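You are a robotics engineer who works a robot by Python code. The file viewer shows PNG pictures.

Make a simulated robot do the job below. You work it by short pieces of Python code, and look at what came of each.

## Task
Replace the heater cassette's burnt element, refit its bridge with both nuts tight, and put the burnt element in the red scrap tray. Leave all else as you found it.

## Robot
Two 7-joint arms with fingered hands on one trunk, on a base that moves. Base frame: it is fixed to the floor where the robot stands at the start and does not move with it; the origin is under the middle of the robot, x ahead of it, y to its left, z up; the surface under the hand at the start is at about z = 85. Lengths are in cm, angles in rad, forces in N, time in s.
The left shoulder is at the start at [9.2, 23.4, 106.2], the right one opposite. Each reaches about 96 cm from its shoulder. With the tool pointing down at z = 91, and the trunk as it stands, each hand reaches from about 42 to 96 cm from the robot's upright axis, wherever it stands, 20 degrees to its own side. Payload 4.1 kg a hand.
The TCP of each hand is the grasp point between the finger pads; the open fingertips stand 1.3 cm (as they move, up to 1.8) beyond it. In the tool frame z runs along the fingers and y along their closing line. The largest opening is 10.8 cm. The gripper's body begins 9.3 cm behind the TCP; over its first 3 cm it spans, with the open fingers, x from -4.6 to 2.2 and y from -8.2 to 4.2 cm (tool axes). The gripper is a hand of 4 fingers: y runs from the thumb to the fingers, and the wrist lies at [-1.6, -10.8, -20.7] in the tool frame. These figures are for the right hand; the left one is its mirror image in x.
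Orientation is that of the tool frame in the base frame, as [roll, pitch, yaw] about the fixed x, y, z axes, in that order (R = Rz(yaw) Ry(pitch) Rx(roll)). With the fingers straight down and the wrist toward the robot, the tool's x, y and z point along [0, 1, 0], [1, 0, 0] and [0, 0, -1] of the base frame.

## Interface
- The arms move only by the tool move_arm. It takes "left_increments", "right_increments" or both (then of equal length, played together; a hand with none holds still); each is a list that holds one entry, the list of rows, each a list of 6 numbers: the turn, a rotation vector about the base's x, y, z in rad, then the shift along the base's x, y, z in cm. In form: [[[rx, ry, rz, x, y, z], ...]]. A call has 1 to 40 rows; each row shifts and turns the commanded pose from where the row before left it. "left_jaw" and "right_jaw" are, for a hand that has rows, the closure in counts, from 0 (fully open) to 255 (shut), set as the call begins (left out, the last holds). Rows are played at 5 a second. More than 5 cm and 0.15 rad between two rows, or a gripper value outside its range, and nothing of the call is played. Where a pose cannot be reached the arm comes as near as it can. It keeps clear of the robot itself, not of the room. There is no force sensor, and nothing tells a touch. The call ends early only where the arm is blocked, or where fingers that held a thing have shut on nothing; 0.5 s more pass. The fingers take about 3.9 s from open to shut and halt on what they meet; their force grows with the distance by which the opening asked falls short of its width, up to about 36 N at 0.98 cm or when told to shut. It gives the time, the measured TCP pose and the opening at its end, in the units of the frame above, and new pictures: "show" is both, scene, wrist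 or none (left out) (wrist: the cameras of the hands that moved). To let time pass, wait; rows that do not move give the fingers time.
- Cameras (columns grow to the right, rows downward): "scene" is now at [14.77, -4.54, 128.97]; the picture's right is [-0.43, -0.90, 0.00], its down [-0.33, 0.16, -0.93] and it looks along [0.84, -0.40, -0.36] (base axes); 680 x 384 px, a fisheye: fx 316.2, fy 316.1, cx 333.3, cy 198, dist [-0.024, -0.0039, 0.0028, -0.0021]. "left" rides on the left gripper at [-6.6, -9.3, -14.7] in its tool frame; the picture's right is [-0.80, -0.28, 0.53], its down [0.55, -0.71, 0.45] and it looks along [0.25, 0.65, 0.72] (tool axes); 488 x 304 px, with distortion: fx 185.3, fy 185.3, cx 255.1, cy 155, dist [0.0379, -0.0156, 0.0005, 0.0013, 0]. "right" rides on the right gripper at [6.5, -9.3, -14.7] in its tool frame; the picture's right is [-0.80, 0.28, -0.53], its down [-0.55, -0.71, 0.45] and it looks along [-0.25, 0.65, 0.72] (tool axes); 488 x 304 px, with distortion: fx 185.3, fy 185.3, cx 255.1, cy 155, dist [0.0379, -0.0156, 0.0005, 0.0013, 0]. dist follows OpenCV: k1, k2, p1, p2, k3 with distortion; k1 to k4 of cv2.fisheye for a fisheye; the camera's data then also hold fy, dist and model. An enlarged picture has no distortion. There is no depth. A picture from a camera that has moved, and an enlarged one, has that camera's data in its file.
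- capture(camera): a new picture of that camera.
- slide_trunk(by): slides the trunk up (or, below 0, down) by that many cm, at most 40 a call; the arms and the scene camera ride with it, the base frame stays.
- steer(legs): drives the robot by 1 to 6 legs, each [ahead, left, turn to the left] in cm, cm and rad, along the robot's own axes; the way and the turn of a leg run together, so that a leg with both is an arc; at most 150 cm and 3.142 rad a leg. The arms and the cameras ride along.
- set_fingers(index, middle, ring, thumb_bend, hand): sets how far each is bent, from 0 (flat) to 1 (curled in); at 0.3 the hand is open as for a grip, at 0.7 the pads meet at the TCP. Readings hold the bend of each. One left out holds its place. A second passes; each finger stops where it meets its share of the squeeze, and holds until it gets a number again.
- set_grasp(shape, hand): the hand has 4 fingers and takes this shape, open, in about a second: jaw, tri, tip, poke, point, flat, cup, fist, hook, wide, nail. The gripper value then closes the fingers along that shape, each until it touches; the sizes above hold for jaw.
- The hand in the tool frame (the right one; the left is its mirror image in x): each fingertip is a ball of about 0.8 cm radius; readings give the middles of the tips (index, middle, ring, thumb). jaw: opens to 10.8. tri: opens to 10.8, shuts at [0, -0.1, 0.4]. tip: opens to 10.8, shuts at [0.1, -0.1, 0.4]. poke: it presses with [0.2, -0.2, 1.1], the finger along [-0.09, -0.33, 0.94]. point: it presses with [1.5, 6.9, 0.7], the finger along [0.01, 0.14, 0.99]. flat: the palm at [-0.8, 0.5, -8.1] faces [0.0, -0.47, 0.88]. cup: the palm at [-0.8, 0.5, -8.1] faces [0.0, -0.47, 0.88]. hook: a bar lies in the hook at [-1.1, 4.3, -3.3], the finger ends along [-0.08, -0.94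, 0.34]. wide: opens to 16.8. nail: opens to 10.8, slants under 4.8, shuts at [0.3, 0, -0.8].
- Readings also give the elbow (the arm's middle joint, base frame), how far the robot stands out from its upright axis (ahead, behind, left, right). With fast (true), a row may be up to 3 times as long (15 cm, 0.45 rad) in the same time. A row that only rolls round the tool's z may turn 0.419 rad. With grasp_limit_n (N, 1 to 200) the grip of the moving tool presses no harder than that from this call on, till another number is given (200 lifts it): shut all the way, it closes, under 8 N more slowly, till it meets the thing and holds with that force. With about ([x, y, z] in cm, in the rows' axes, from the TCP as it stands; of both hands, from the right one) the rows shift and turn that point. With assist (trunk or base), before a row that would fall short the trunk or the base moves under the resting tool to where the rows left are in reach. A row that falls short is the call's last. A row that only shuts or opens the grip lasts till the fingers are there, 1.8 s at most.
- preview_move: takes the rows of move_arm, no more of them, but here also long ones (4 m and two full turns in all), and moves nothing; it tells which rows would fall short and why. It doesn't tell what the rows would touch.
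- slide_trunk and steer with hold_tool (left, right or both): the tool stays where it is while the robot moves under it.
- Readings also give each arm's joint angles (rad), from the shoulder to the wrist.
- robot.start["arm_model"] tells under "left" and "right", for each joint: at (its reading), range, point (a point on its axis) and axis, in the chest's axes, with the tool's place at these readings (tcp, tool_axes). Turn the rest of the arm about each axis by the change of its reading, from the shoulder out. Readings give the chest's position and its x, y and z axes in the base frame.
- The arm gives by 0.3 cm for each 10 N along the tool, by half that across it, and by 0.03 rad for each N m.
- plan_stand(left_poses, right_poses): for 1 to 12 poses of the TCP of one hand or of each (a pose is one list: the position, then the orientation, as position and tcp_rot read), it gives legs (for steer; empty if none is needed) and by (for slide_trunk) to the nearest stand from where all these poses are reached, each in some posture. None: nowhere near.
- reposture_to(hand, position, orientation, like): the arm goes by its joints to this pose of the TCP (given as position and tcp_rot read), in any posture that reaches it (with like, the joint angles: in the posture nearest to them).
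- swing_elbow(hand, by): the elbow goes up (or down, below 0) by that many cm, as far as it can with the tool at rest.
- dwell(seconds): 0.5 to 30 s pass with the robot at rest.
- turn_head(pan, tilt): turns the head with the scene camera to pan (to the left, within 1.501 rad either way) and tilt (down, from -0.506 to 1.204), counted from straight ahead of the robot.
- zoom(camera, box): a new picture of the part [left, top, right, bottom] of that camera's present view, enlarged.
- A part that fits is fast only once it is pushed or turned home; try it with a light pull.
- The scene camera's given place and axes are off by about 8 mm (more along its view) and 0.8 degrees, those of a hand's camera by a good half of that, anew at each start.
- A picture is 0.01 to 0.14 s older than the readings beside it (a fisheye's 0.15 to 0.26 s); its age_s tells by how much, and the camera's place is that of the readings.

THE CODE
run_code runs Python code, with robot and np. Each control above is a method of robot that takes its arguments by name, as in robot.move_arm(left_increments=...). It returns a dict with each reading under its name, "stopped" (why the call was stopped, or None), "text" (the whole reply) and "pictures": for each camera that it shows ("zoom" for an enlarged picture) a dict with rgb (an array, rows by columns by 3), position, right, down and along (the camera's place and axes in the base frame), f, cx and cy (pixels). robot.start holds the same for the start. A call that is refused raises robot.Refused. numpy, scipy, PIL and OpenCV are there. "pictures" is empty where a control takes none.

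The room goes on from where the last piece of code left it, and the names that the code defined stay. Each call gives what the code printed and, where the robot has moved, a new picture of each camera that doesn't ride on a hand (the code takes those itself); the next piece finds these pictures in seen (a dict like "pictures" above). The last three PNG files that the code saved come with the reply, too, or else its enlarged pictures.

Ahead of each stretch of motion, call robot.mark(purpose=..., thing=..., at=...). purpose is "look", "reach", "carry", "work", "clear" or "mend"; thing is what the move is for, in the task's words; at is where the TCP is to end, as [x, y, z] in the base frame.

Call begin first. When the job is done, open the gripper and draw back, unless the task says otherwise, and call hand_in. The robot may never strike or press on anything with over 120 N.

Request:
begin()

```text
The code runs in /workdir/runs/start0.
time_s: 0.0
left_position: [64.1, 22.23, 111.07]
left_tcp_rot: [-3.14, 0.0, 1.571]
left_opening: 10.74
left_shape: jaw
left_bend: [0.3, 0.3, 0.3, 0.3]
left_fingertips: [[-0.96, 6.07, 0.4], [1.04, 6.22, 0.41], [2.83, 6.13, -0.05], [0.7, -6.08, 0.22]]
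left_joint angles: [1.422, 1.056, -0.654, 1.962, 1.278, -1.826, 1.073]
left_elbow: [38.28, 47.55, 111.76]
right_position: [56.59, -35.74, 117.98]
right_tcp_rot: [-3.138, 0.0, 1.571]
right_opening: 10.79
right_shape: jaw
right_bend: [0.3, 0.3, 0.3, 0.3]
right_fingertips: [[0.94, 6.14, 0.43], [-1.03, 6.2, 0.43], [-2.73, 6.21, 0.03], [-0.69, -6.14, 0.16]]
right_joint angles: [1.445, 1.391, -0.501, 1.562, -1.688, 1.822, -2.663]
right_elbow: [28.45, -55.07, 116.2]
trunk travel left (down, up): [-55.1, 38.9]
robot x, y, heading: [-0.25, -0.06, 0.005]
stands out: [72.3, 28.9, 55.5, 62.8]
chest position: [0.35, -0.03, 104.4]
chest axes: [[1.0, 0.0, -0.004], [0.0, 1.0, 0.0006], [0.004, -0.0006, 1.0]]
head pan, tilt: [-0.449, 0.37]
at 0 s; pictures: scene
```

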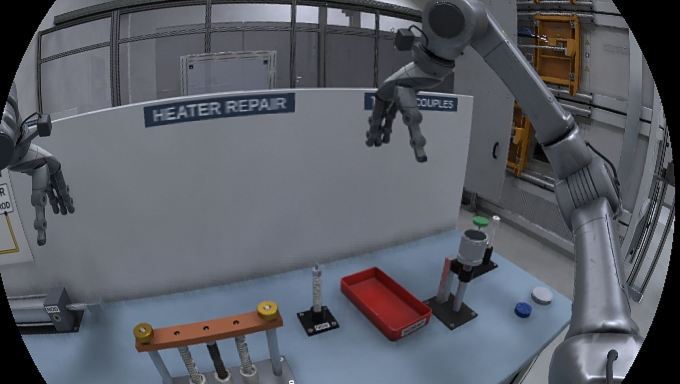

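```python
print(robot.start.keys())
print(robot.start['arm_model'])
robot.mark(purpose="look", thing="heater cassette", at=[64.1,22.23,111.07])
r=robot.turn_head(pan=-0.1, tilt=0.75)
print(r['text'])
print({k:v for k,v in r['pictures']['scene'].items() if k!='rgb'})
```

```text
dict_keys(['stopped', 'text', 'time_s', 'left_position', 'left_tcp_rot', 'left_opening', 'left_shape', 'left_bend', 'left_fingertips', 'left_joint angles', 'left_elbow', 'right_position', 'right_tcp_rot', 'right_opening', 'right_shape', 'right_bend', 'right_fingertips', 'right_joint angles', 'right_elbow', 'trunk travel left (down, up)', 'robot x, y, heading', 'stands out', 'chest position', 'chest axes', 'head pan, tilt', 'pictures', 'arm_model'])
{'left': {'at': [1.42297, 1.0561, -0.65415, 1.96192, 1.27723, -1.82561, 1.07355], 'range': [[-1.15192, 2.96706], [-0.40143, 2.56563], [-2.56563, 2.56563], [0.03491, 2.51327], [-2.86234, 2.86234], [-2.00713, 2.00713], [-3.00197, 3.00197]], 'point': [[6.58, 16.63, 0.05], [8.72, 23.44, 1.82], [16.98, 31.33, 3.0], [37.92, 47.74, 7.54], [42.91, 40.0, 13.59], [52.25, 24.02, 27.87], [55.59, 24.02, 23.5]], 'axis': [[0.0012, -0.9555, -0.295], [0.1435, -0.2917, 0.9457], [-0.7192, -0.6872, -0.1028], [0.4522, -0.3504, -0.8202], [-0.2136, 0.8503, -0.481], [-0.6981, -0.4773, -0.5337], [-0.6075, 0.0004, 0.7943]], 'slides': [False, False, False, False, False, False, False], 'tcp': [63.22, 22.39, 7.25], 'tool_axes': [[-0.0001, 1.0, -0.0005], [1.0, 0.0001, 0.0071], [0.0071, -0.0005, -1.0]]}, 'right': {'at': [1.44583, 1.39103, -0.50039, 1.56155, -1.68861, 1.82125, -2.66407], 'range': [[-1.15192, 2.96706], [-0.40143, 2.56563], [-2.56563, 2.56563], [0.03491, 2.51327], [-2.86234, 2.86234], [-2.00713, 2.00713], [-3.00197, 3.00197]], 'point': [[6.58, -16.5, 0.07], [8.73, -23.3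, 1.9], [13.98, -33.23, 4.3], [27.9, -54.96, 12.18], [34.96, -53.0, 20.42], [44.54, -37.21, 34.75], [47.88, -37.21, 30.38]], 'axis': [[-0.0012, -0.9552, 0.2961], [-0.1208, -0.2938, -0.9482], [0.4572, -0.8643, 0.2095], [-0.7152, -0.2172, 0.6644], [0.5329, 0.4455, 0.7194], [-0.3651, 0.888, -0.2795], [0.6074, -0.0003, -0.7944]], 'slides': [False, False, False, False, False, False, False], 'tcp': [55.51, -35.6, 14.13], 'tool_axes': [[0.0, 1.0, -0.0004], [1.0, 0.0, 0.007], [0.007, -0.0004, -1.0]]}}
time_s: 1.2
left_position: [64.14, 22.21, 111.09]
left_tcp_rot: [-3.14, -0.001, 1.571]
left_opening: 10.74
left_shape: jaw
left_bend: [0.3, 0.3, 0.3, 0.3]
left_fingertips: [[-0.96, 6.07, 0.4], [1.04, 6.22, 0.41], [2.83, 6.13, -0.05], [0.7, -6.08, 0.22]]
left_joint angles: [1.424, 1.054, -0.654, 1.96, 1.278, -1.827, 1.073]
left_elbow: [38.42, 47.62, 111.82]
right_position: [56.59, -35.74, 117.98]
right_tcp_rot: [-3.138, -0.001, 1.571]
right_opening: 10.79
right_shape: jaw
right_bend: [0.3, 0.3, 0.3, 0.3]
right_fingertips: [[0.94, 6.14, 0.43], [-1.03, 6.2, 0.43], [-2.73, 6.21, 0.03], [-0.69, -6.14, 0.16]]
right_joint angles: [1.447, 1.391, -0.501, 1.56, -1.688, 1.822, -2.665]
right_elbow: [28.45, -55.07, 116.2]
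trunk travel left (down, up): [-55.1, 38.9]
robot x, y, heading: [-0.25, -0.06, 0.005]
stands out: [72.3, 28.9, 55.5, 62.7]
chest position: [0.35, -0.03, 104.4]
chest axes: [[1.0, 0.0, -0.004], [0.0, 1.0, 0.0006], [0.004, -0.0006, 1.0]]
head pan, tilt: [-0.099, 0.75]
{'position': array([ 14.52,  -0.97, 125.25]), 'right': array([-9.850e-02, -9.951e-01, -2.000e-04]), 'down': array([-0.6813,  0.0676, -0.7289]), 'along': array([ 0.7254, -0.0717, -0.6846]), 'f': 316.2, 'cx': 333.3, 'cy': 198.0, 'fy': 316.1, 'dist': array([-0.024 , -0.0039,  0.0028, -0.0021]), 'model': 'fisheye', 'age_s': 0.211}
at 1 s; pictures: scene
```

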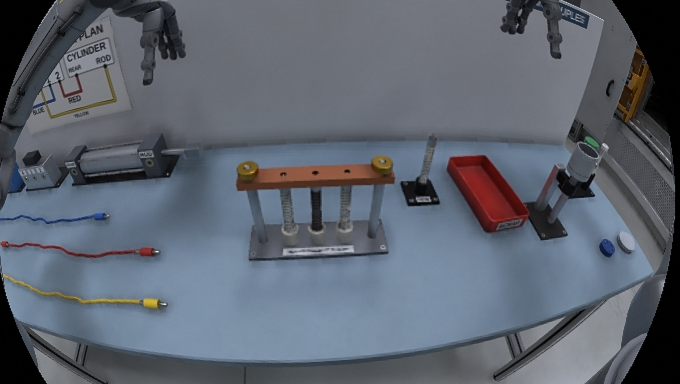

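```python
from PIL import Image
def save(p,name,scale=1):
    im=Image.fromarray(p['rgb'])
    if scale!=1: im=im.resize((int(im.width*scale),int(im.height*scale)),Image.LANCZOS)
    im.save(name)
def meta(p): return {k:(np.round(v,4).tolist() if isinstance(v,np.ndarray) else v) for k,v in p.items() if k!='rgb'}
S0=seen['scene']
Z1=robot.zoom(camera='scene',box=[225,140,415,270])['pictures']['zoom']
print(meta(Z1),Z1['rgb'].shape); save(Z1,'z1.png')
Z2=robot.zoom(camera='scene',box=[385,120,545,240])['pictures']['zoom']
print(meta(Z2),Z2['rgb'].shape); save(Z2,'z2.png')
```

```text
{'position': [14.52, -0.97, 125.25], 'right': [-0.0985, -0.9951, -0.0002], 'down': [-0.6813, 0.0676, -0.7289], 'along': [0.7254, -0.0717, -0.6846], 'f': 1071.1, 'cx': 390.8, 'cy': 313.8, 'age_s': 0.211} (680, 680, 3)
{'position': [14.52, -0.97, 125.25], 'right': [-0.0985, -0.9951, -0.0002], 'down': [-0.6813, 0.0676, -0.7289], 'along': [0.7254, -0.0717, -0.6846], 'f': 1025.6, 'cx': -169.7, 'cy': 413.9, 'age_s': 0.211} (680, 680, 3)
at 1 s; pictures: z1.png, z2.png
```

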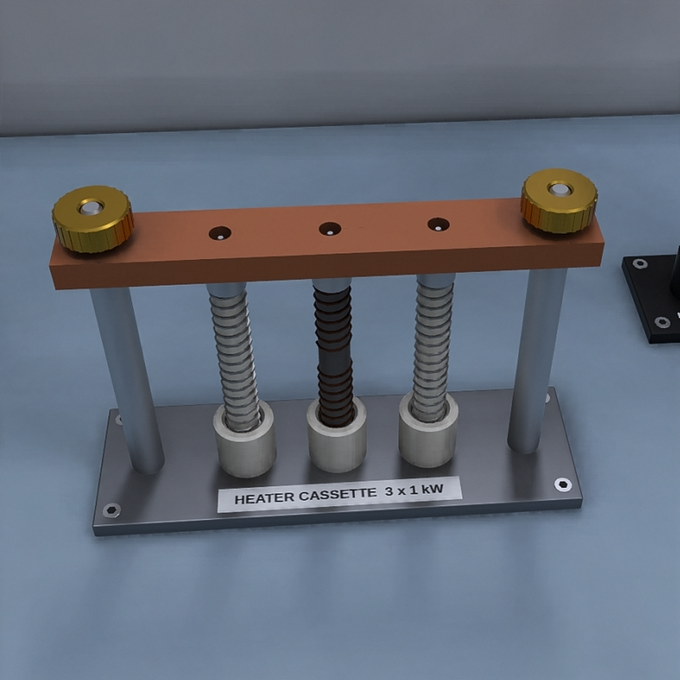

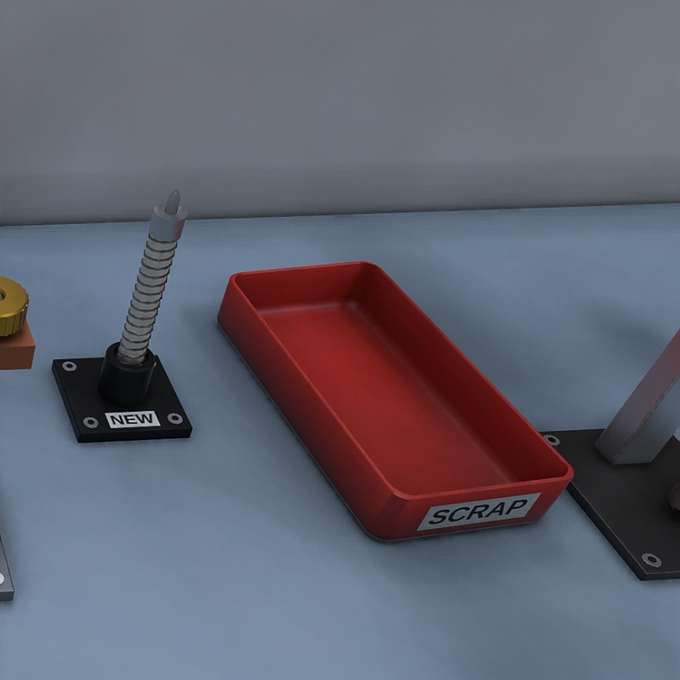

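```python
L0=robot.capture(camera='left')['pictures']['left']; R0=robot.capture(camera='right')['pictures']['right']
print(meta(L0)); print(meta(R0))
save(L0,'l.png',2); save(R0,'r.png',2)
Z3=robot.zoom(camera='scene',box=[228,150,292,214])['pictures']['zoom']; print(meta(Z3)); save(Z3,'z3.png')
```

```text
{'position': [54.82, 15.63, 125.97], 'right': [-0.2845, -0.7968, -0.5331], 'down': [-0.7069, 0.55, -0.4448], 'along': [0.6475, 0.2503, -0.7197], 'f': 185.3, 'cx': 255.1, 'cy': 155.0, 'fy': 185.3, 'dist': [0.0379, -0.0156, 0.0005, 0.0013, 0.0], 'model': 'radial', 'age_s': 0.045}
{'position': [47.34, -29.13, 132.77], 'right': [0.2843, -0.7993, 0.5296], 'down': [-0.7061, -0.5482, -0.4483], 'along': [0.6486, -0.2465, -0.7202], 'f': 185.3, 'cx': 255.1, 'cy': 155.0, 'fy': 185.3, 'dist': [0.0379, -0.0156, 0.0005, 0.0013, 0.0], 'model': 'radial', 'age_s': 0.019}
{'position': [14.52, -0.97, 125.25], 'right': [-0.0985, -0.9951, -0.0002], 'down': [-0.6813, 0.0676, -0.7289], 'along': [0.7254, -0.0717, -0.6846], 'f': 2536.7, 'cx': 950.2, 'cy': 475.3, 'age_s': 0.211}
at 1 s; pictures: l.png, r.png, z3.png
```

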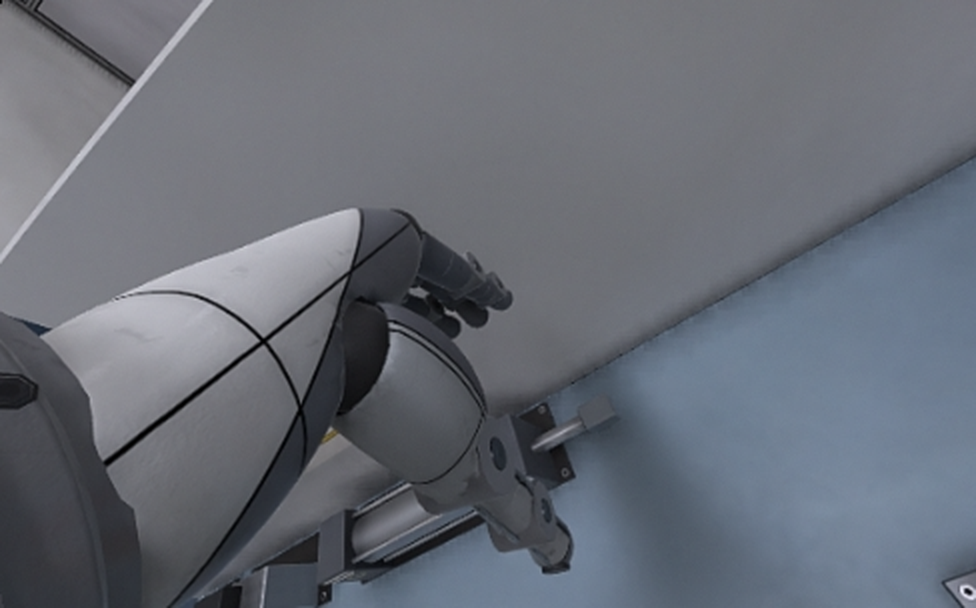

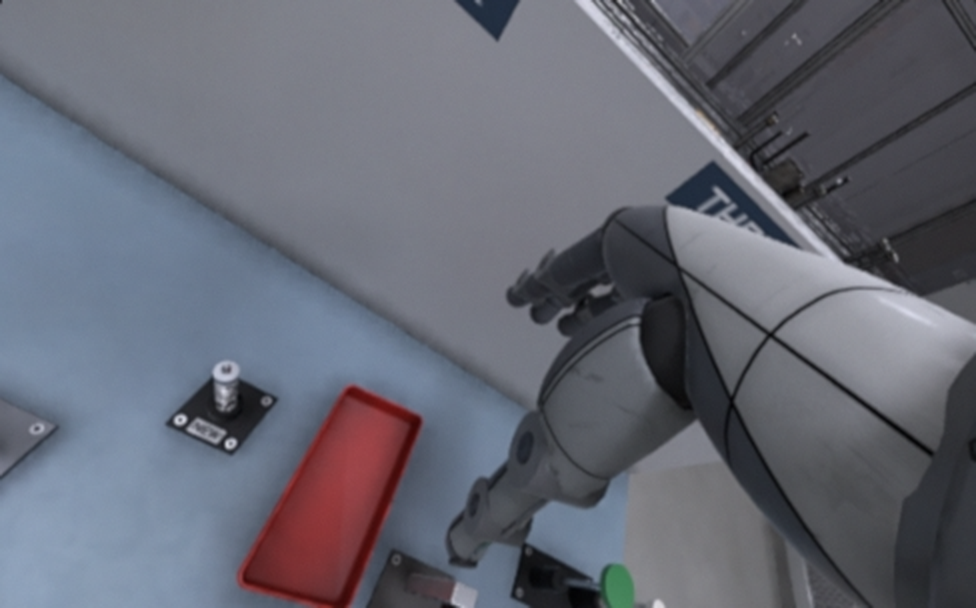

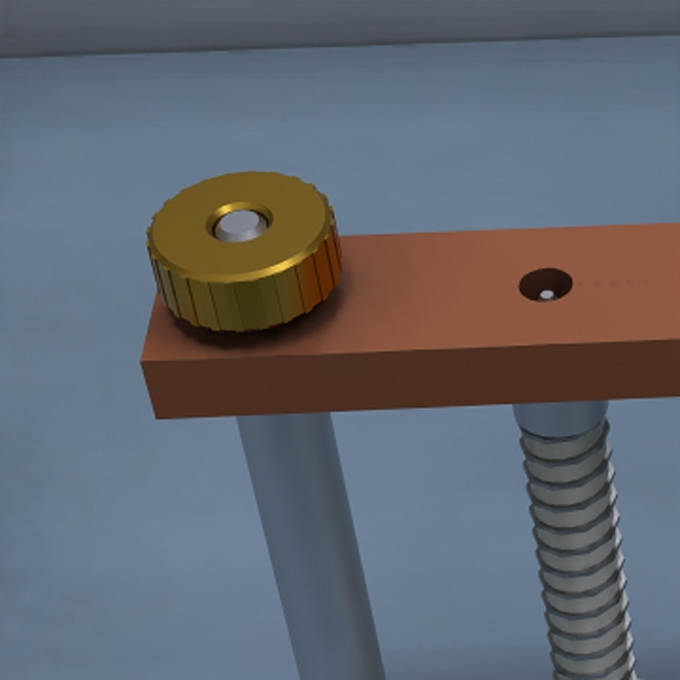

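```python
import cv2
from scipy.spatial.transform import Rotation as Rot
def ray(p,u,v):
    f=p['f']; fy=p.get('fy',f)
    K=np.array([[f,0,p['cx']],[0,fy,p['cy']],[0,0,1.]])
    m=p.get('model')
    pt=np.array([[[u,v]]],float)
    if m=='fisheye': x,y=cv2.fisheye.undistortPoints(pt,K,np.array(p['dist'],float))[0,0]
    elif m=='radial': x,y=cv2.undistortPoints(pt,K,np.array(p['dist'],float))[0,0]
    else: x,y=(u-p['cx'])/f,(v-p['cy'])/fy
    d=x*np.array(p['right'])+y*np.array(p['down'])+np.array(p['along'])
    return np.array(p['position'],float),d/np.linalg.norm(d)
def proj(p,P):
    d=np.array(P,float)-np.array(p['position'])
    c=np.array([d@np.array(p['right']),d@np.array(p['down']),d@np.array(p['along'])])
    f=p['f']; fy=p.get('fy',f)
    K=np.array([[f,0,p['cx']],[0,fy,p['cy']],[0,0,1.]])
    m=p.get('model')
    if m=='fisheye': return cv2.fisheye.projectPoints(c.reshape(1,1,3),np.zeros(3),np.zeros(3),K,np.array(p['dist'],float))[0][0,0]
    if m=='radial': return cv2.projectPoints(c.reshape(1,1,3),np.zeros(3),np.zeros(3),K,np.array(p['dist'],float))[0][0,0]
    return np.array([f*c[0]/c[2]+p['cx'],fy*c[1]/c[2]+p['cy']])
def onz(p,u,v,z):
    o,d=ray(p,u,v); return o+d*(z-o[2])/d[2]
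def tri(*obs):
    A=np.zeros((3,3));b=np.zeros(3);rs=[]
    for p,u,v in obs:
        o,d=ray(p,u,v);M=np.eye(3)-np.outer(d,d);A+=M;b+=M@o;rs.append((o,M))
    P=np.linalg.solve(A,b)
    return np.round(P,2),[round(float(np.linalg.norm(M@(P-o))),2) for o,M in rs]
def zoom(cam,box,name=None):
    z=robot.zoom(camera=cam,box=[float(b) for b in box])['pictures']['zoom']
    if name: save(z,name)
    return z
ZR1=zoom('right',[70,165,150,245],'a.png'); print(meta(ZR1),ZR1['rgb'].shape)
Z4=zoom('scene',[385,127,465,210],'b.png'); print(meta(Z4))
Z5=zoom('scene',[345,145,409,209],'c.png'); print(meta(Z5))
```

```text
{'position': [47.34, -29.13, 132.77], 'right': [0.2843, -0.7993, 0.5296], 'down': [-0.7061, -0.5482, -0.4483], 'along': [0.6486, -0.2465, -0.7202], 'f': 724.3, 'cx': 801.8, 'cy': -38.1, 'age_s': 0.019} (308, 488, 3)
{'position': [14.52, -0.97, 125.25], 'right': [-0.0985, -0.9951, -0.0002], 'down': [-0.6813, 0.0676, -0.7289], 'along': [0.7254, -0.0717, -0.6846], 'f': 2359.7, 'cx': -390.2, 'cy': 580.2, 'age_s': 0.211}
{'position': [14.52, -0.97, 125.25], 'right': [-0.0985, -0.9951, -0.0002], 'down': [-0.6813, 0.0676, -0.7289], 'along': [0.7254, -0.0717, -0.6846], 'f': 2536.7, 'cx': -20.5, 'cy': 513.8, 'age_s': 0.211}
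at 1 s; pictures: a.png, b.png, c.png
```

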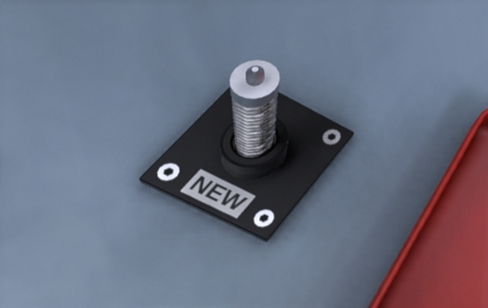

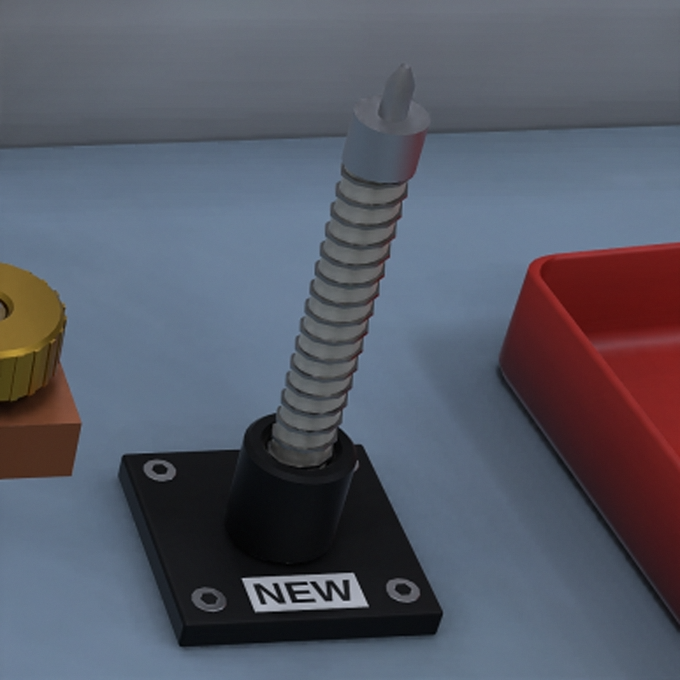

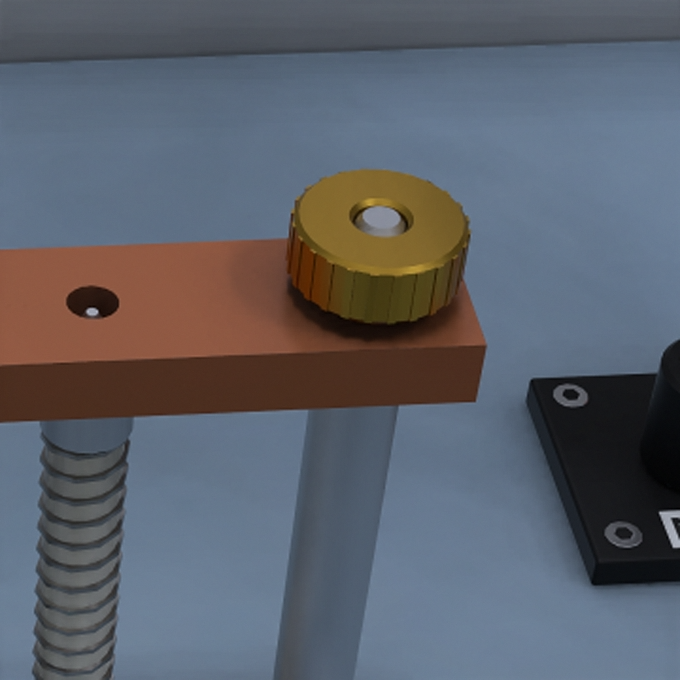

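```python
print('screw FL',tri((ZR1,168,172),(Z4,209,599)))
print('screw FR',tri((ZR1,263.5,217.5),(Z4,402,590)))
print('tip',tri((ZR1,255,69),(Z4,405,66)))
ZR2=zoom('right',[0,185,60,245],'a.png'); print(meta(ZR2))
ZL2=zoom('left',[440,256,488,304],'b.png'); print(meta(ZL2))
Z6=zoom('scene',[240,205,400,275],'c.png'); print(meta(Z6))
for z in (85,85.6):
    print([np.round(onz(Z1,u,v,z),2) for u,v in [(112,511),(563,485),(546,398),(120,421)]])
    print([np.round(onz(Z4,u,v,z),2) for u,v in [(209,599),(402,590),(160,470)]])
    print([np.round(onz(ZR1,u,v,z),2) for u,v in [(168,172),(263.5,217.5),(331,136)]])
```

```text
screw FL (array([ 54.01, -19.02,  86.31]), [0.35, 0.35])
screw FR (array([ 53.99, -23.77,  86.18]), [0.37, 0.37])
tip (array([ 56.41, -21.63,  99.29]), [0.35, 0.35])
{'position': [47.34, -29.13, 132.77], 'right': [0.2843, -0.7993, 0.5296], 'down': [-0.7061, -0.5482, -0.4483], 'along': [0.6486, -0.2465, -0.7202], 'f': 954.7, 'cx': 1336.5, 'cy': -150.9, 'age_s': 0.019}
{'position': [54.82, 15.63, 125.97], 'right': [-0.2845, -0.7968, -0.5331], 'down': [-0.7069, 0.55, -0.4448], 'along': [0.6475, 0.2503, -0.7197], 'f': 1176.1, 'cx': -1054.8, 'cy': -624.1, 'age_s': 0.045}
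{'position': [14.52, -0.97, 125.25], 'right': [-0.0985, -0.9951, -0.0002], 'down': [-0.6813, 0.0676, -0.7289], 'along': [0.7254, -0.0717, -0.6846], 'f': 1282.2, 'cx': 399.1, 'cy': 160.6, 'age_s': 0.211}
[array([45.28,  8.85, 85.  ]), array([ 44.7 , -12.07,  85.  ]), array([ 50.19, -12.39,  85.  ]), array([50.76,  8.95, 85.  ])]
[array([ 55.03, -19.85,  85.  ]), array([ 54.88, -24.7 ,  85.  ]), array([ 59.94, -19.96,  85.  ])]
[array([ 54.43, -18.44,  85.  ]), array([ 54.41, -23.34,  85.  ]), array([ 59.32, -23.37,  85.  ])]
[array([44.82,  8.7 , 85.6 ]), array([ 44.25, -11.9 ,  85.6 ]), array([ 49.66, -12.22,  85.6 ]), array([50.22,  8.8 , 85.6 ])]
[array([ 54.43, -19.57,  85.6 ]), array([ 54.27, -24.35,  85.6 ]), array([ 59.27, -19.67,  85.6 ])]
[array([ 54.34, -18.58,  85.6 ]), array([ 54.32, -23.42,  85.6 ]), array([ 59.17, -23.44,  85.6 ])]
at 1 s; pictures: a.png, b.png, c.png
```

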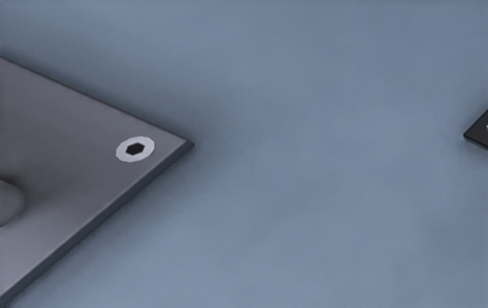

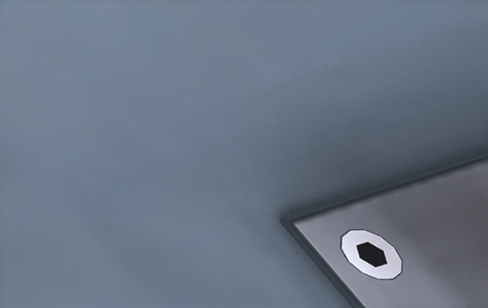

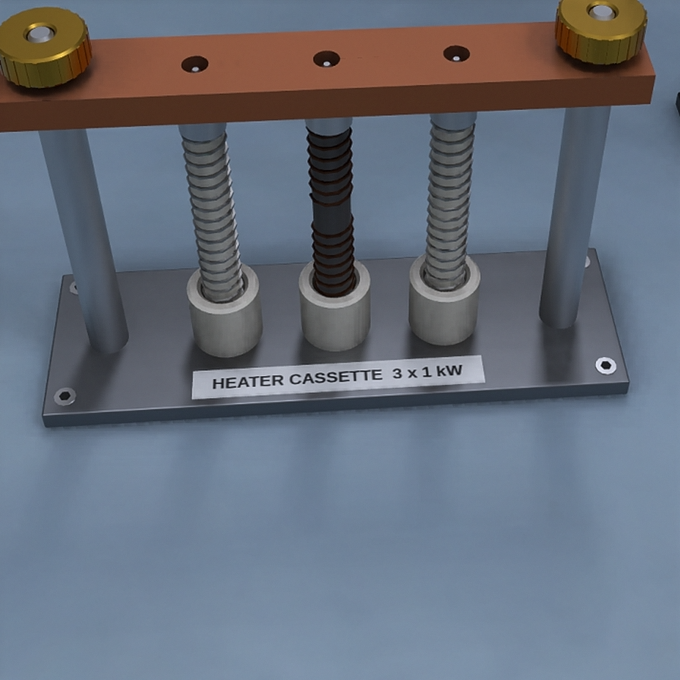

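```python
from PIL import ImageDraw
ST=dict(r)
def pose(st,h):
    return np.array(st[h+'_position'],float),Rot.from_euler('xyz',st[h+'_tcp_rot']).as_matrix()
def tips(st,h):
    p,R=pose(st,h); return np.array([p+R@np.array(t) for t in st[h+'_fingertips']])
def overlay(p,pts,name,rad=None,scale=1):
    im=Image.fromarray(p['rgb']).convert('RGB')
    if scale!=1: im=im.resize((int(im.width*scale),int(im.height*scale)),Image.LANCZOS)
    d=ImageDraw.Draw(im)
    for P in pts:
        u,v=(proj(p,P)+0.5)*scale-0.5
        if rad:
            dep=(np.array(P)-p['position'])@np.array(p['along']); rr=p['f']*rad/dep*scale
            if rr>0: d.ellipse([u-rr,v-rr,u+rr,v+rr],outline=(0,255,0))
        d.line([u-3,v,u+3,v],fill=(255,0,0)); d.line([u,v-3,u,v+3],fill=(255,0,0))
    im.save(name)
ZHL=zoom('scene',[115,0,215,100]); overlay(ZHL,tips(ST,'left'),'a.png',0.8); print(meta(ZHL))
ZHR=zoom('scene',[490,0,580,80]); overlay(ZHR,tips(ST,'right'),'b.png',0.8); print(meta(ZHR))
ZRH=zoom('right',[180,110,330,300]); overlay(ZRH,tips(ST,'right'),'c.png',0.8,2); print(meta(ZRH))
print(tri((ZR2,135.5,149),(Z6,583,262)), tri((ZL2,371,254),(Z6,77,288)))
```

```text
{'position': [14.52, -0.97, 125.25], 'right': [-0.0985, -0.9951, -0.0002], 'down': [-0.6813, 0.0676, -0.7289], 'along': [0.7254, -0.0717, -0.6846], 'f': 1065.1, 'cx': 1115.8, 'cy': 1026.7, 'age_s': 0.211}
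{'position': [14.52, -0.97, 125.25], 'right': [-0.0985, -0.9951, -0.0002], 'down': [-0.6813, 0.0676, -0.7289], 'along': [0.7254, -0.0717, -0.6846], 'f': 941.9, 'cx': -544.6, 'cy': 1036.7, 'age_s': 0.211}
{'position': [47.34, -29.13, 132.77], 'right': [0.2843, -0.7993, 0.5296], 'down': [-0.7061, -0.5482, -0.4483], 'along': [0.6486, -0.2465, -0.7202], 'f': 304.9, 'cx': 244.2, 'cy': 73.7, 'age_s': 0.019}
(array([ 49.21, -11.65,  86.45]), [0.37, 0.37]) (array([49.57,  8.52, 86.38]), [0.01, 0.01])
at 1 s; pictures: a.png, b.png, c.png
```

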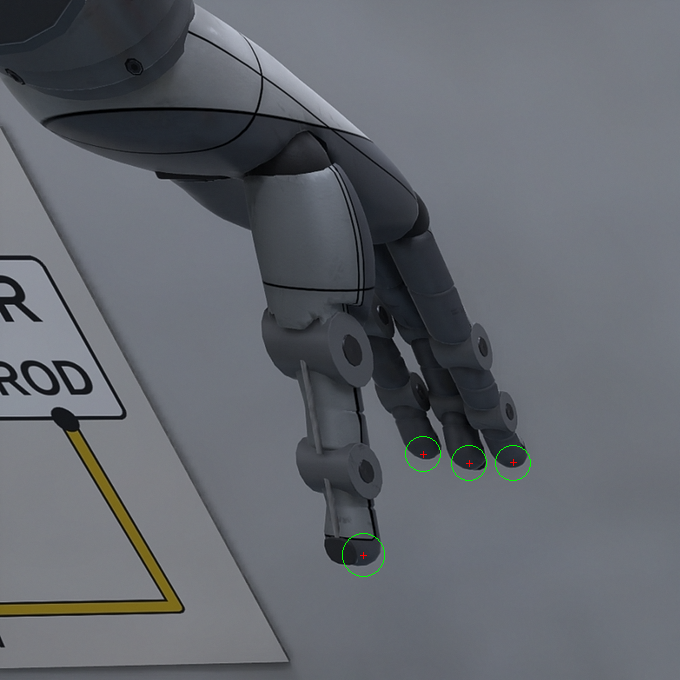

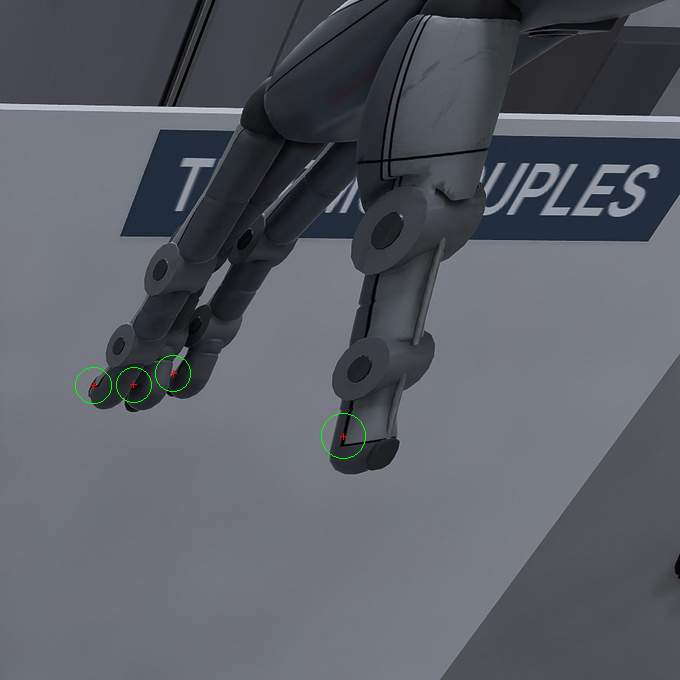

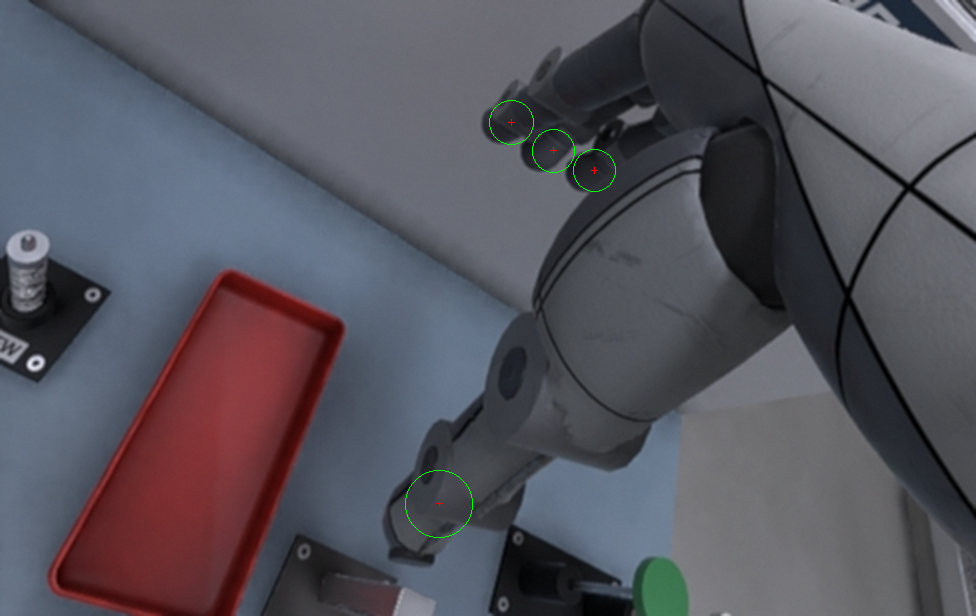

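```python
def mosaic(ps,name,cols=2,scale=1):
    ims=[Image.open(p).convert('RGB') if isinstance(p,str) else Image.fromarray(p['rgb']) for p in ps]
    if scale!=1: ims=[i.resize((int(i.width*scale),int(i.height*scale)),Image.LANCZOS) for i in ims]
    w=max(i.width for i in ims);h=max(i.height for i in ims)
    rows=(len(ims)+cols-1)//cols
    M=Image.new('RGB',(w*cols,h*rows))
    for k,i in enumerate(ims): M.paste(i,((k%cols)*w,(k//cols)*h))
    M.save(name)
def zoomat(cam,full,P,half):
    u,v=proj(full,P); H,W=full['rgb'].shape[:2]
    hx,hy=(half,half) if np.isscalar(half) else half
    return zoom(cam,[max(0,u-hx),max(0,v-hy),min(W,u+hx),min(H,v+hy)])
tl=tips(ST,'left');tr=tips(ST,'right')
FRf=zoomat('right',R0,tr[1],(40,25));FRt=zoomat('right',R0,tr[3],(48,30))
FLf=zoomat('left',L0,tl[1],(40,25));FLt=zoomat('left',L0,tl[3],(48,30))
for p,t,n in [(FRf,tr,'1'),(FRt,tr,'2'),(FLf,tl,'3'),(FLt,tl,'4')]:
    overlay(p,t,'t'+n+'.png',0.8); print(p['rgb'].shape,p['f'],[np.round(proj(p,x),1) for x in t])
SLf=zoomat('scene',S0,(tl[1]+tl[3])/2,30);SRf=zoomat('scene',S0,(tr[1]+tr[3])/2,36)
for p,t,n in [(SLf,tl,'5'),(SRf,tr,'6')]:
    overlay(p,t,'t'+n+'.png',0.8); print(p['rgb'].shape,p['f'],[np.round(proj(p,x),1) for x in t])
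mosaic(['t1.png','t2.png','t3.png','t4.png'],'a.png')
save(SLf,'b.png');save(SRf,'c.png')
```

```text
(308, 488, 3) 1134.4 [array([166.5, 101.5]), array([244.4, 154.1]), array([321.2, 190.8]), array([ 31.8, 810.3])]
(308, 488, 3) 950.3 [array([ 356.5, -438.4]), array([ 421.8, -394.3]), array([ 486.1, -363.6]), array([243.7, 155.4])]
(308, 488, 3) 1133.2 [array([323.2, 103.5]), array([243.7, 154. ]), array([163. , 195.4]), array([460.4, 799.4])]
(308, 488, 3) 952.0 [array([ 128.7, -428.9]), array([  61.8, -386.5]), array([  -6. , -351.7]), array([243.9, 155.7])]
(680, 680, 3) 1956.3 [array([550.3, 299.8]), array([469.2, 300.8]), array([384.7, 283.6]), array([275.2, 469.4])]
(680, 680, 3) 1223.5 [array([100.7, 371.5]), array([152.9, 370.2]), array([204.2, 355.6]), array([425.3, 437. ])]
at 1 s; pictures: a.png, b.png, c.png
```

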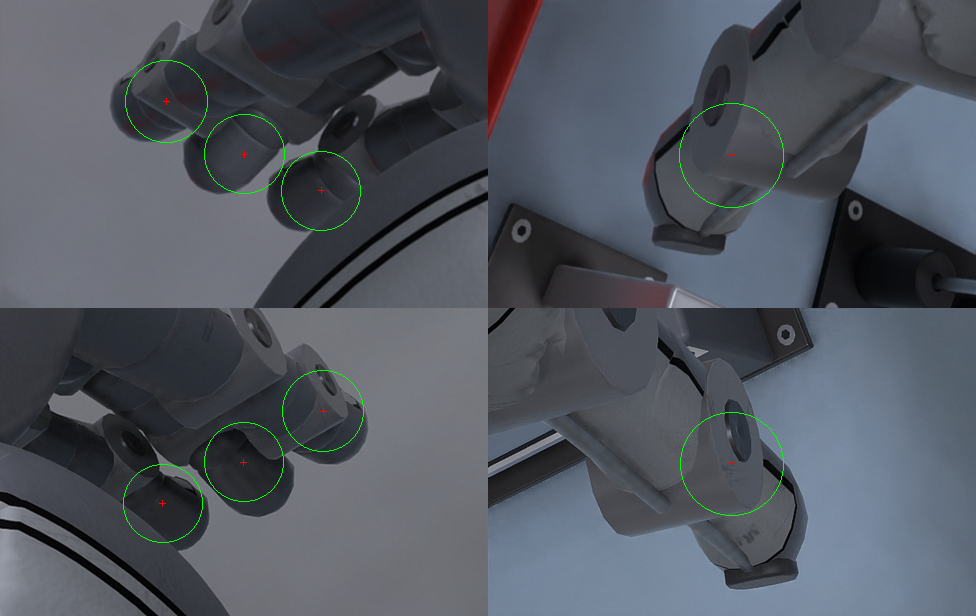

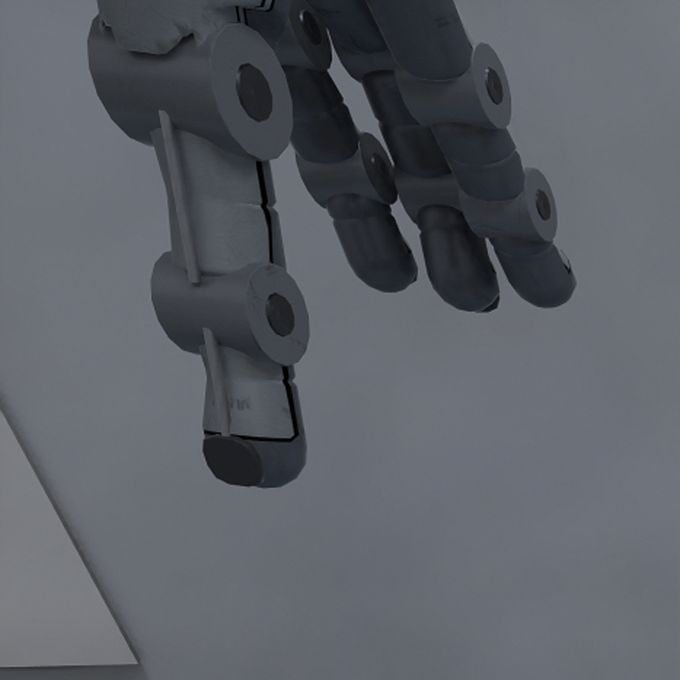

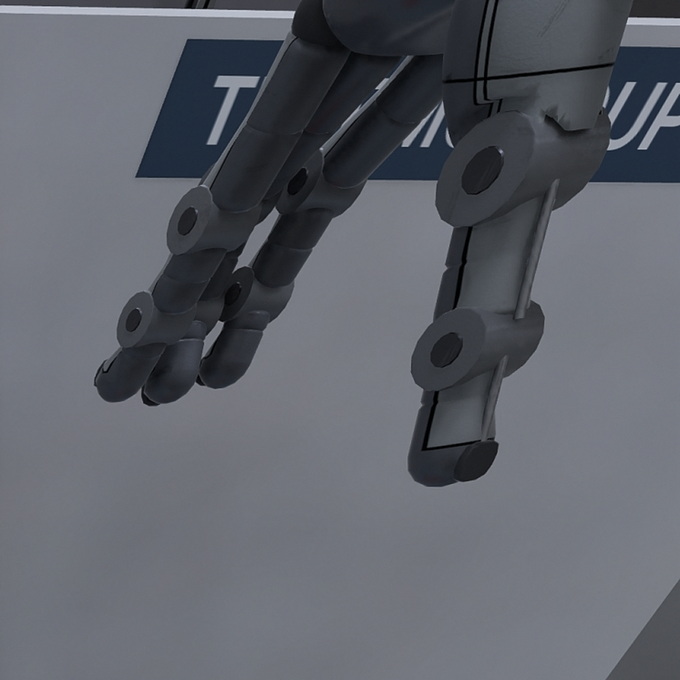

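```python
from scipy.optimize import least_squares
CAL={'scene':np.zeros(6),'left':np.zeros(6),'right':np.zeros(6)}
def cor(p,cam,c=None):
    c=CAL[cam] if c is None else c
    A=np.column_stack([p['right'],p['down'],p['along']])
    q=dict(p); q['position']=np.array(p['position'])+A@c[:3]
    B=A@Rot.from_rotvec(c[3:]).as_matrix()
    q['right'],q['down'],q['along']=B[:,0],B[:,1],B[:,2]
    return q
def slim(p): return {k:v for k,v in p.items() if k!='rgb'}
OBS=[]  # cam,pic,u,v,name or point,sigma cm
def add(cam,p,u,v,n,s=0.05): OBS.append((cam,slim(p),u,v,n,s))
for (u,v),t in zip([(541,274),(460,277),(384,260),(264,447)],tl): add('scene',SLf,u,v,t,0.2)
for (u,v),t in zip([(118,381),(168,381),(220,366),(437,458)],tr): add('scene',SRf,u,v,t,0.2)
for (u,v),t in zip([(150,102),(222,155),(305,192)],tr): add('right',FRf,u,v,t,0.25)
for (u,v),t in zip([(328,116),(254,168),(170,204)],tl): add('left',FLf,u,v,t,0.25)
add('right',FRt,208,185,tr[3],0.4); add('left',FLt,264,205,tl[3],0.4)
add('right',ZR1,168,172,'nFL');add('scene',Z4,209,599,'nFL')
add('right',ZR1,263.5,217.5,'nFR');add('scene',Z4,402,590,'nFR')
add('right',ZR1,255,69,'ntip');add('scene',Z4,405,66,'ntip')
add('right',ZR2,135.5,149,'cBR');add('scene',Z6,581,262,'cBR',0.1)
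add('left',ZL2,371,254,'cBL');add('scene',Z6,79,288,'cBL',0.1)
LM={}
def ba(verbose=True,extra=None):
    names=sorted({o[4] for o in OBS if isinstance(o[4],str)})
    names=[n for n in names if sum(1 for o in OBS if isinstance(o[4],str) and o[4]==n)>1]
    cams=['scene','left','right']
    x0=np.concatenate([CAL[c] for c in cams]+[tri(*[(cor(o[1],o[0]),o[2],o[3]) for o in OBS if isinstance(o[4],str) and o[4]==n])[0] for n in names])
    use=[o for o in OBS if not isinstance(o[4],str) or o[4] in names]
    pre=[]
    for cam,p,u,v,n,s in use:
        o,d=ray(p,u,v);A=np.column_stack([p['right'],p['down'],p['along']]);pre.append((o,A,np.linalg.solve(A,d)))
    def res(x,raw=False):
        C={c:x[6*i:6*i+6] for i,c in enumerate(cams)};P={n:x[18+3*i:21+3*i] for i,n in enumerate(names)}
        RR={c:Rot.from_rotvec(C[c][3:]).as_matrix() for c in cams}
        out=[]
        for (cam,p,u,v,n,s),(o,A,dc) in zip(use,pre):
            X=P[n] if isinstance(n,str) else n
            oo=o+A@C[cam][:3];d=A@RR[cam]@dc;d/=np.linalg.norm(d);e=(X-oo)-d*((X-oo)@d)
            out.append(e if raw else e/s)
        if raw: return out
        out.append(C['scene']/np.array([.5,.5,.9,.009,.009,.009]))
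        for c in ('left','right'): out.append(C[c]/np.array([.3,.3,.5,.005,.005,.005]))
        if extra: out.append(np.array(extra(P)))
        return np.concatenate(out)
    s=least_squares(res,x0,loss='soft_l1',f_scale=2.0)
    cov=np.linalg.inv(s.jac.T@s.jac);sd=np.sqrt(np.diag(cov))
    for i,c in enumerate(cams):
        CAL[c]=s.x[6*i:6*i+6]
        if verbose: print(c,np.round(CAL[c],4),np.round(sd[6*i:6*i+6],3))
    for i,n in enumerate(names):
        LM[n]=s.x[18+3*i:21+3*i]
        if verbose: print(n,np.round(LM[n],2),np.round(sd[18+3*i:21+3*i],2))
    if verbose: print([(o[0][0],o[4] if isinstance(o[4],str) else 'tip',round(float(np.linalg.norm(e)),2)) for o,e in zip(use,res(s.x,True))])
ba()
zp=(LM['cBL'][2]+LM['cBR'][2])/2
c6=cor(Z6,'scene')
FL=onz(c6,65,396,zp);FR=onz(c6,605.5,365.5,zp);print(FL,FR)
Cc=(FL+FR+LM['cBL']+LM['cBR'])/4; ax=(FL-FR)/np.linalg.norm(FL-FR); nrm=np.array([ax[1],-ax[0],0]);print(Cc,ax)
def onplane(p,u,v,P0,n):
    o,d=ray(p,u,v);return o+d*((P0-o)@n)/(d@n)
print('nutL',onplane(cor(Z3,'scene'),240,222,Cc,nrm),'nutR',onplane(cor(Z5,'scene'),381.5,218,Cc,nrm))
for u,v in [(194.5,64),(326.5,58.5),(456.5,53)]: print('hole',onplane(c6,u,v,Cc,nrm))
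for u,v in [(224,287),(335,282),(445,276)]: print('sock',onplane(c6,u,v,Cc,nrm))
```

```text
scene [-0.343  -0.1159  0.4832  0.001   0.0066 -0.0111] [0.36  0.264 0.184 0.006 0.005 0.003]
left [-0.1136 -0.2438  0.1438  0.0013 -0.0004 -0.0025] [0.153 0.152 0.418 0.005 0.005 0.004]
right [ 0.3181  0.0094  0.1186 -0.0027  0.0021 -0.0072] [0.161 0.142 0.382 0.005 0.005 0.004]
cBL [49.91  8.36 86.08] [0.32 0.18 0.41]
cBR [ 49.42 -11.91  86.31] [0.33 0.18 0.4 ]
nFL [ 54.24 -19.32  86.27] [0.32 0.18 0.34]
nFR [ 54.24 -24.09  86.21] [0.31 0.19 0.33]
ntip [ 56.72 -21.81  99.18] [0.29 0.18 0.22]
[('s', 'tip', 0.19), ('s', 'tip', 0.12), ('s', 'tip', 0.1), ('s', 'tip', 0.03), ('s', 'tip', 0.04), ('s', 'tip', 0.04), ('s', 'tip', 0.02), ('s', 'tip', 0.24), ('r', 'tip', 0.09), ('r', 'tip', 0.12), ('r', 'tip', 0.07), ('l', 'tip', 0.03), ('l', 'tip', 0.1), ('l', 'tip', 0.1), ('r', 'tip', 0.4), ('l', 'tip', 0.39), ('r', 'nFL', 0.0), ('s', 'nFL', 0.0), ('r', 'nFR', 0.01), ('s', 'nFR', 0.01), ('r', 'ntip', 0.01), ('s', 'ntip', 0.01), ('r', 'cBR', 0.01), ('s', 'cBR', 0.02), ('l', 'cBL', 0.01), ('s', 'cBL', 0.03)]
[44.54036179  8.3753251  86.19503464] [ 44.20259496 -11.82805261  86.19503464]
[47.01700181 -1.74918976 86.19503464] [0.016716   0.99986028 0.        ]
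nutL [ 47.16269319   6.96527763 100.90094907] nutR [ 46.87122609 -10.46870162 100.90810374]
hole [47.08667206  2.41810658 99.43630858]
hole [47.0169601  -1.7516843  99.44631286]
hole [46.94739615 -5.91262227 99.45969539]
sock [47.08550862  2.34851585 88.78506461]
sock [47.01633386 -1.78914296 88.74597337]
sock [46.94695585 -5.93895894 88.76599303]
at 1 s; pictures: none, as the robot has not moved
```

```python
AM=robot.start['arm_model']
def fk(h,q,full=False):
    m=AM[h];R=np.eye(3);t=np.zeros(3);pts=[];axs=[]
    for i in range(7):
        a=np.array(m['axis'][i]);a=a/np.linalg.norm(a);p=np.array(m['point'][i])
        pts.append(R@p+t);axs.append(R@a)
        Ri=Rot.from_rotvec(a*(q[i]-m['at'][i])).as_matrix()
        t=R@(p-Ri@p)+t;R=R@Ri
    P=R@np.array(m['tcp'])+t;RT=R@np.array(m['tool_axes']).T
    return (P,RT,np.array(pts),np.array(axs)) if full else (P,RT)
def chest(st): return np.array(st['chest position'],float),np.array(st['chest axes']).T
for h in('left','right'):
    P,R=fk(h,ST[h+'_joint angles']);c,C=chest(ST);print(c+C@P,ST[h+'_position'])
def Rdown(psi): return Rot.from_euler('z',psi).as_matrix()@np.array([[0,1,0],[1,0,0],[0,0,-1.]])
def ik(h,P,R,q0,cp,it=60):
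    rg=np.array(AM[h]['range']);q=np.array(q0,float);Pt=np.array(P)-cp
    for k in range(it):
        p,Rr,pts,axs=fk(h,q,True)
        e=np.concatenate([(Pt-p)/30,Rot.from_matrix(R@Rr.T).as_rotvec()])
        J=np.vstack([np.cross(axs,p-pts).T/30,axs.T])
        Jp=J.T@np.linalg.inv(J@J.T+1e-4*np.eye(6))
        lo=q-rg[:,0];hi=rg[:,1]-q
        g=np.maximum(0,0.35-lo)-np.maximum(0,0.35-hi)
        dq=Jp@e+(np.eye(7)-Jp@J)@g*0.5
        n=np.abs(dq).max()
        if n>0.2: dq*=0.2/n
        q=np.clip(q+dq,rg[:,0]+0.02,rg[:,1]-0.02)
        if n<1e-3: break
    return q,np.linalg.norm(e),min((q-rg[:,0]).min(),(rg[:,1]-q).min()),pts[3]+cp
NUT={'left':np.array([47.16,6.97,100.9]),'right':np.array([46.87,-10.47,100.9])}
for dz in (0,12,25):
  for h in ('left','right'):
    cp=chest(ST)[0]+[0,0,dz]
    q0,e,m,el=ik(h,NUT[h],Rdown(0),ST[h+'_joint angles'],cp,200)
    print(dz,h,np.round(q0,2),round(e,3),round(m,2),np.round(el))
    for sg in (1,-1):
        q=q0;last=0
        for a in range(10,200,10):
            qn,e,m,el=ik(h,NUT[h],Rdown(np.radians(sg*a)),q,cp)
            if e>0.01: break
            q=qn;last=a
            if a%30==0: print('     ',sg*a,np.round(q,2),round(m,2),np.round(el))
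        print('   limit',sg*last)
```

```text
[ 63.61016416  22.29277765 111.42406066] [64.14, 22.21, 111.09]
[ 55.90953658 -35.65381991 118.32321924] [56.59, -35.74, 117.98]
0 left [ 1.76  1.01 -1.17  2.49  1.39 -1.67  1.9 ] 0.061 0.02 [ 39.  43. 120.]
   limit 0
   limit 0
0 right [ 1.71  1.07 -1.04  2.19 -1.73  1.66 -1.67] 0.0 0.33 [ 38. -45. 120.]
      30 [ 1.55  1.2  -0.95  2.16 -1.62  1.35 -2.28] 0.35 [ 35. -50. 116.]
      60 [ 1.17  0.98 -0.48  2.03 -1.53  1.53 -2.94] 0.06 [ 38. -48. 104.]
   limit 60
      -30 [ 2.1   0.98 -1.52  2.1  -1.57  1.66 -1.12] 0.35 [ 36. -39. 130.]
      -60 [ 2.3   0.83 -1.83  1.95 -1.31  1.66 -0.74] 0.34 [ 35. -32. 134.]
      -90 [ 2.4   0.71 -2.08  1.78 -1.    1.66 -0.47] 0.34 [ 34. -27. 136.]
      -120 [ 2.4   0.65 -2.24  1.66 -0.71  1.69 -0.18] 0.31 [ 34. -25. 136.]
      -150 [ 2.31  0.71 -2.24  1.59 -0.51  1.72  0.22] 0.29 [ 36. -28. 134.]
      -180 [ 2.24  0.82 -2.22  1.61 -0.35  1.61  0.65] 0.35 [ 37. -33. 132.]
   limit -190
12 left [ 1.53  0.93 -1.39  2.49  0.98 -1.68  2.01] 0.189 0.02 [ 42.  43. 124.]
   limit 0
   limit 0
12 right [ 1.45  0.98 -1.09  2.31 -2.02  1.66 -1.55] 0.0 0.2 [ 40. -45. 123.]
      30 [ 1.36  1.15 -1.05  2.28 -1.92  1.24 -2.17] 0.23 [ 36. -50. 122.]
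      60 [ 1.27  1.21 -1.06  2.14 -1.58  0.98 -2.96] 0.04 [ 34. -53. 121.]
   limit 60
      -30 [ 1.85  0.86 -1.54  2.2  -1.81  1.66 -0.91] 0.31 [ 42. -37. 134.]
      -60 [ 2.    0.73 -1.76  2.02 -1.53  1.66 -0.51] 0.35 [ 42. -31. 137.]
      -90 [ 2.05  0.66 -1.9   1.84 -1.24  1.66 -0.21] 0.35 [ 42. -28. 138.]
      -120 [ 2.03  0.65 -1.98  1.7  -0.97  1.66  0.09] 0.35 [ 43. -29. 137.]
      -150 [ 1.98  0.7  -2.03  1.63 -0.74  1.6   0.41] 0.4 [ 43. -31. 136.]
      -180 [ 1.96  0.8  -2.08  1.65 -0.55  1.45  0.74] 0.49 [ 42. -35. 135.]
   limit -190
25 left [ 1.25  0.81 -1.61  2.49  0.54 -1.68  2.01] 0.021 0.02 [ 42.  42. 125.]
      30 [ 1.61  0.65 -1.85  2.45  0.95 -1.71  2.73] 0.06 [ 46.  33. 135.]
   limit 40
   limit 0
25 right [ 1.13  0.88 -1.14  2.32 -2.39  1.66 -1.57] 0.0 0.2 [ 40. -45. 124.]
      30 [ 1.14  1.06 -1.19  2.28 -2.27  1.15 -2.1 ] 0.23 [ 36. -50. 127.]
      60 [ 1.64  1.11 -1.89  2.11 -1.9   0.41 -2.66] 0.34 [ 38. -47. 140.]
   limit 60
      -30 [ 1.6   0.72 -1.65  2.18 -2.11  1.66 -0.78] 0.33 [ 45. -35. 136.]
      -60 [ 1.72  0.59 -1.78  1.99 -1.78  1.66 -0.36] 0.35 [ 46. -29. 139.]
      -90 [ 1.73  0.55 -1.84  1.79 -1.49  1.66 -0.06] 0.35 [ 47. -28. 139.]
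      -120 [ 1.68  0.57 -1.84  1.64 -1.24  1.66  0.23] 0.35 [ 47. -29. 137.]
      -150 [ 1.61  0.64 -1.83  1.56 -1.03  1.59  0.54] 0.41 [ 46. -32. 135.]
      -180 [ 1.55  0.75 -1.81  1.57 -0.87  1.43  0.88] 0.58 [ 45. -37. 134.]
   limit -190
at 1 s; pictures: none, as the robot has not moved
```

```python
def delta(P0,R0,P1,R1): return list(Rot.from_matrix(R1@R0.T).as_rotvec())+list(np.array(P1)-np.array(P0))
def prev(h,ways,st=None):
    P,R=pose(st or ST,h);rows=[]
    for P1,R1 in ways:
        rows.append([float(x) for x in delta(P,R,P1,R1)]);P,R=np.array(P1,float),R1
    return robot.preview_move(**{h+'_increments':[rows]})
D=np.radians
for n in ('right','left'):
    x=prev('right',[(NUT[n]+[0,0,6],Rdown(D(-60)))]+[(NUT[n],Rdown(D(a))) for a in (-120,-150,-180,-120,-60,0,30,45,60,75,90)])
    print(n,x['text'])
x=prev('left',[([47,-1.75,106],Rdown(0)),([47,-1.75,99],Rdown(0)),([47,-1.75,104],Rdown(0)),([55,25,106],Rdown(0))]);print(x['text'])
c0=cor(S0,'scene')
for n,(u,v) in dict(back1=(300,143),back2=(450,141),front=(300,358),redplug=(159,252),yplug=(166,304),blue=(108,216),rod=(199,160)).items(): print(n,np.round(onz(c0,u,v,85.6),1))
c2=cor(Z2,'scene')
for (u,v,z) in [(218,322,85.6),(380,543,85.6),(540,518,85.6),(231,274,89),(372,261,89),(575,474,89),(400,499,89)]: print(np.round(onz(c2,u,v,z),1))
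cr=cor(R0,'right')
for a,b in [((351,385),(231,274)),((422,416),(372,261)),((237,581),(400,499))]: print(tri((cr,a[0]/2,a[1]/2),(c2,*b)))
```

```text
right right hand would fall short: row 11, 12 (row 11: joint 7 at its end (1 is at the shoulder); short by 0.0 cm and 0.192 rad; another posture of the arm reaches the last pose; with assist the robot looks for a place from which the rows are in reach)
right fingertips at the last pose, as now bent (base frame): [[45.7, -4.3, 100.7], [47.6, -4.2, 100.7], [49.4, -4.2, 101.1], [47.3, -16.5, 100.8]]
left right hand would fall short: row 1, 2, 3, 4, 5, 6, 12 (row 1: the arm would meet the other arm; short by 1.3 cm and 0.035 rad; another posture of the arm reaches the last pose; with assist the robot looks for a place from which the rows are in reach)
right fingertips at the last pose, as now bent (base frame): [[46.0, 13.1, 100.7], [47.9, 13.2, 100.7], [49.7, 13.2, 101.1], [47.6, 0.9, 100.8]]
every row is in reach
left fingertips at the last pose, as now bent (base frame): [[61.0, 24.2, 105.7], [61.1, 26.1, 105.7], [61.1, 27.9, 106.1], [48.8, 25.8, 105.9]]
back1 [75.6  0.6 85.6]
back2 [ 74.9 -35.8  85.6]
front [27.7  1.8 85.6]
redplug [45.8 25.7 85.6]
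yplug [35.8 21.9 85.6]
blue [55.2 41.8 85.6]
rod [71.8 23.8 85.6]
[ 63.2 -30.2  85.6]
[ 45.1 -31.7  85.6]
[ 46.  -40.7  85.6]
[ 63.5 -30.2  89. ]
[ 64.2 -39.5  89. ]
[ 45.9 -40.7  89. ]
[ 45.  -31.3  89. ]
(array([ 63.74, -30.32,  88.83]), [0.01, 0.01])
(array([ 64.45, -39.44,  88.9 ]), [0.19, 0.19])
(array([ 45.44, -31.64,  88.54]), [0.02, 0.02])
at 1 s; pictures: scene
```

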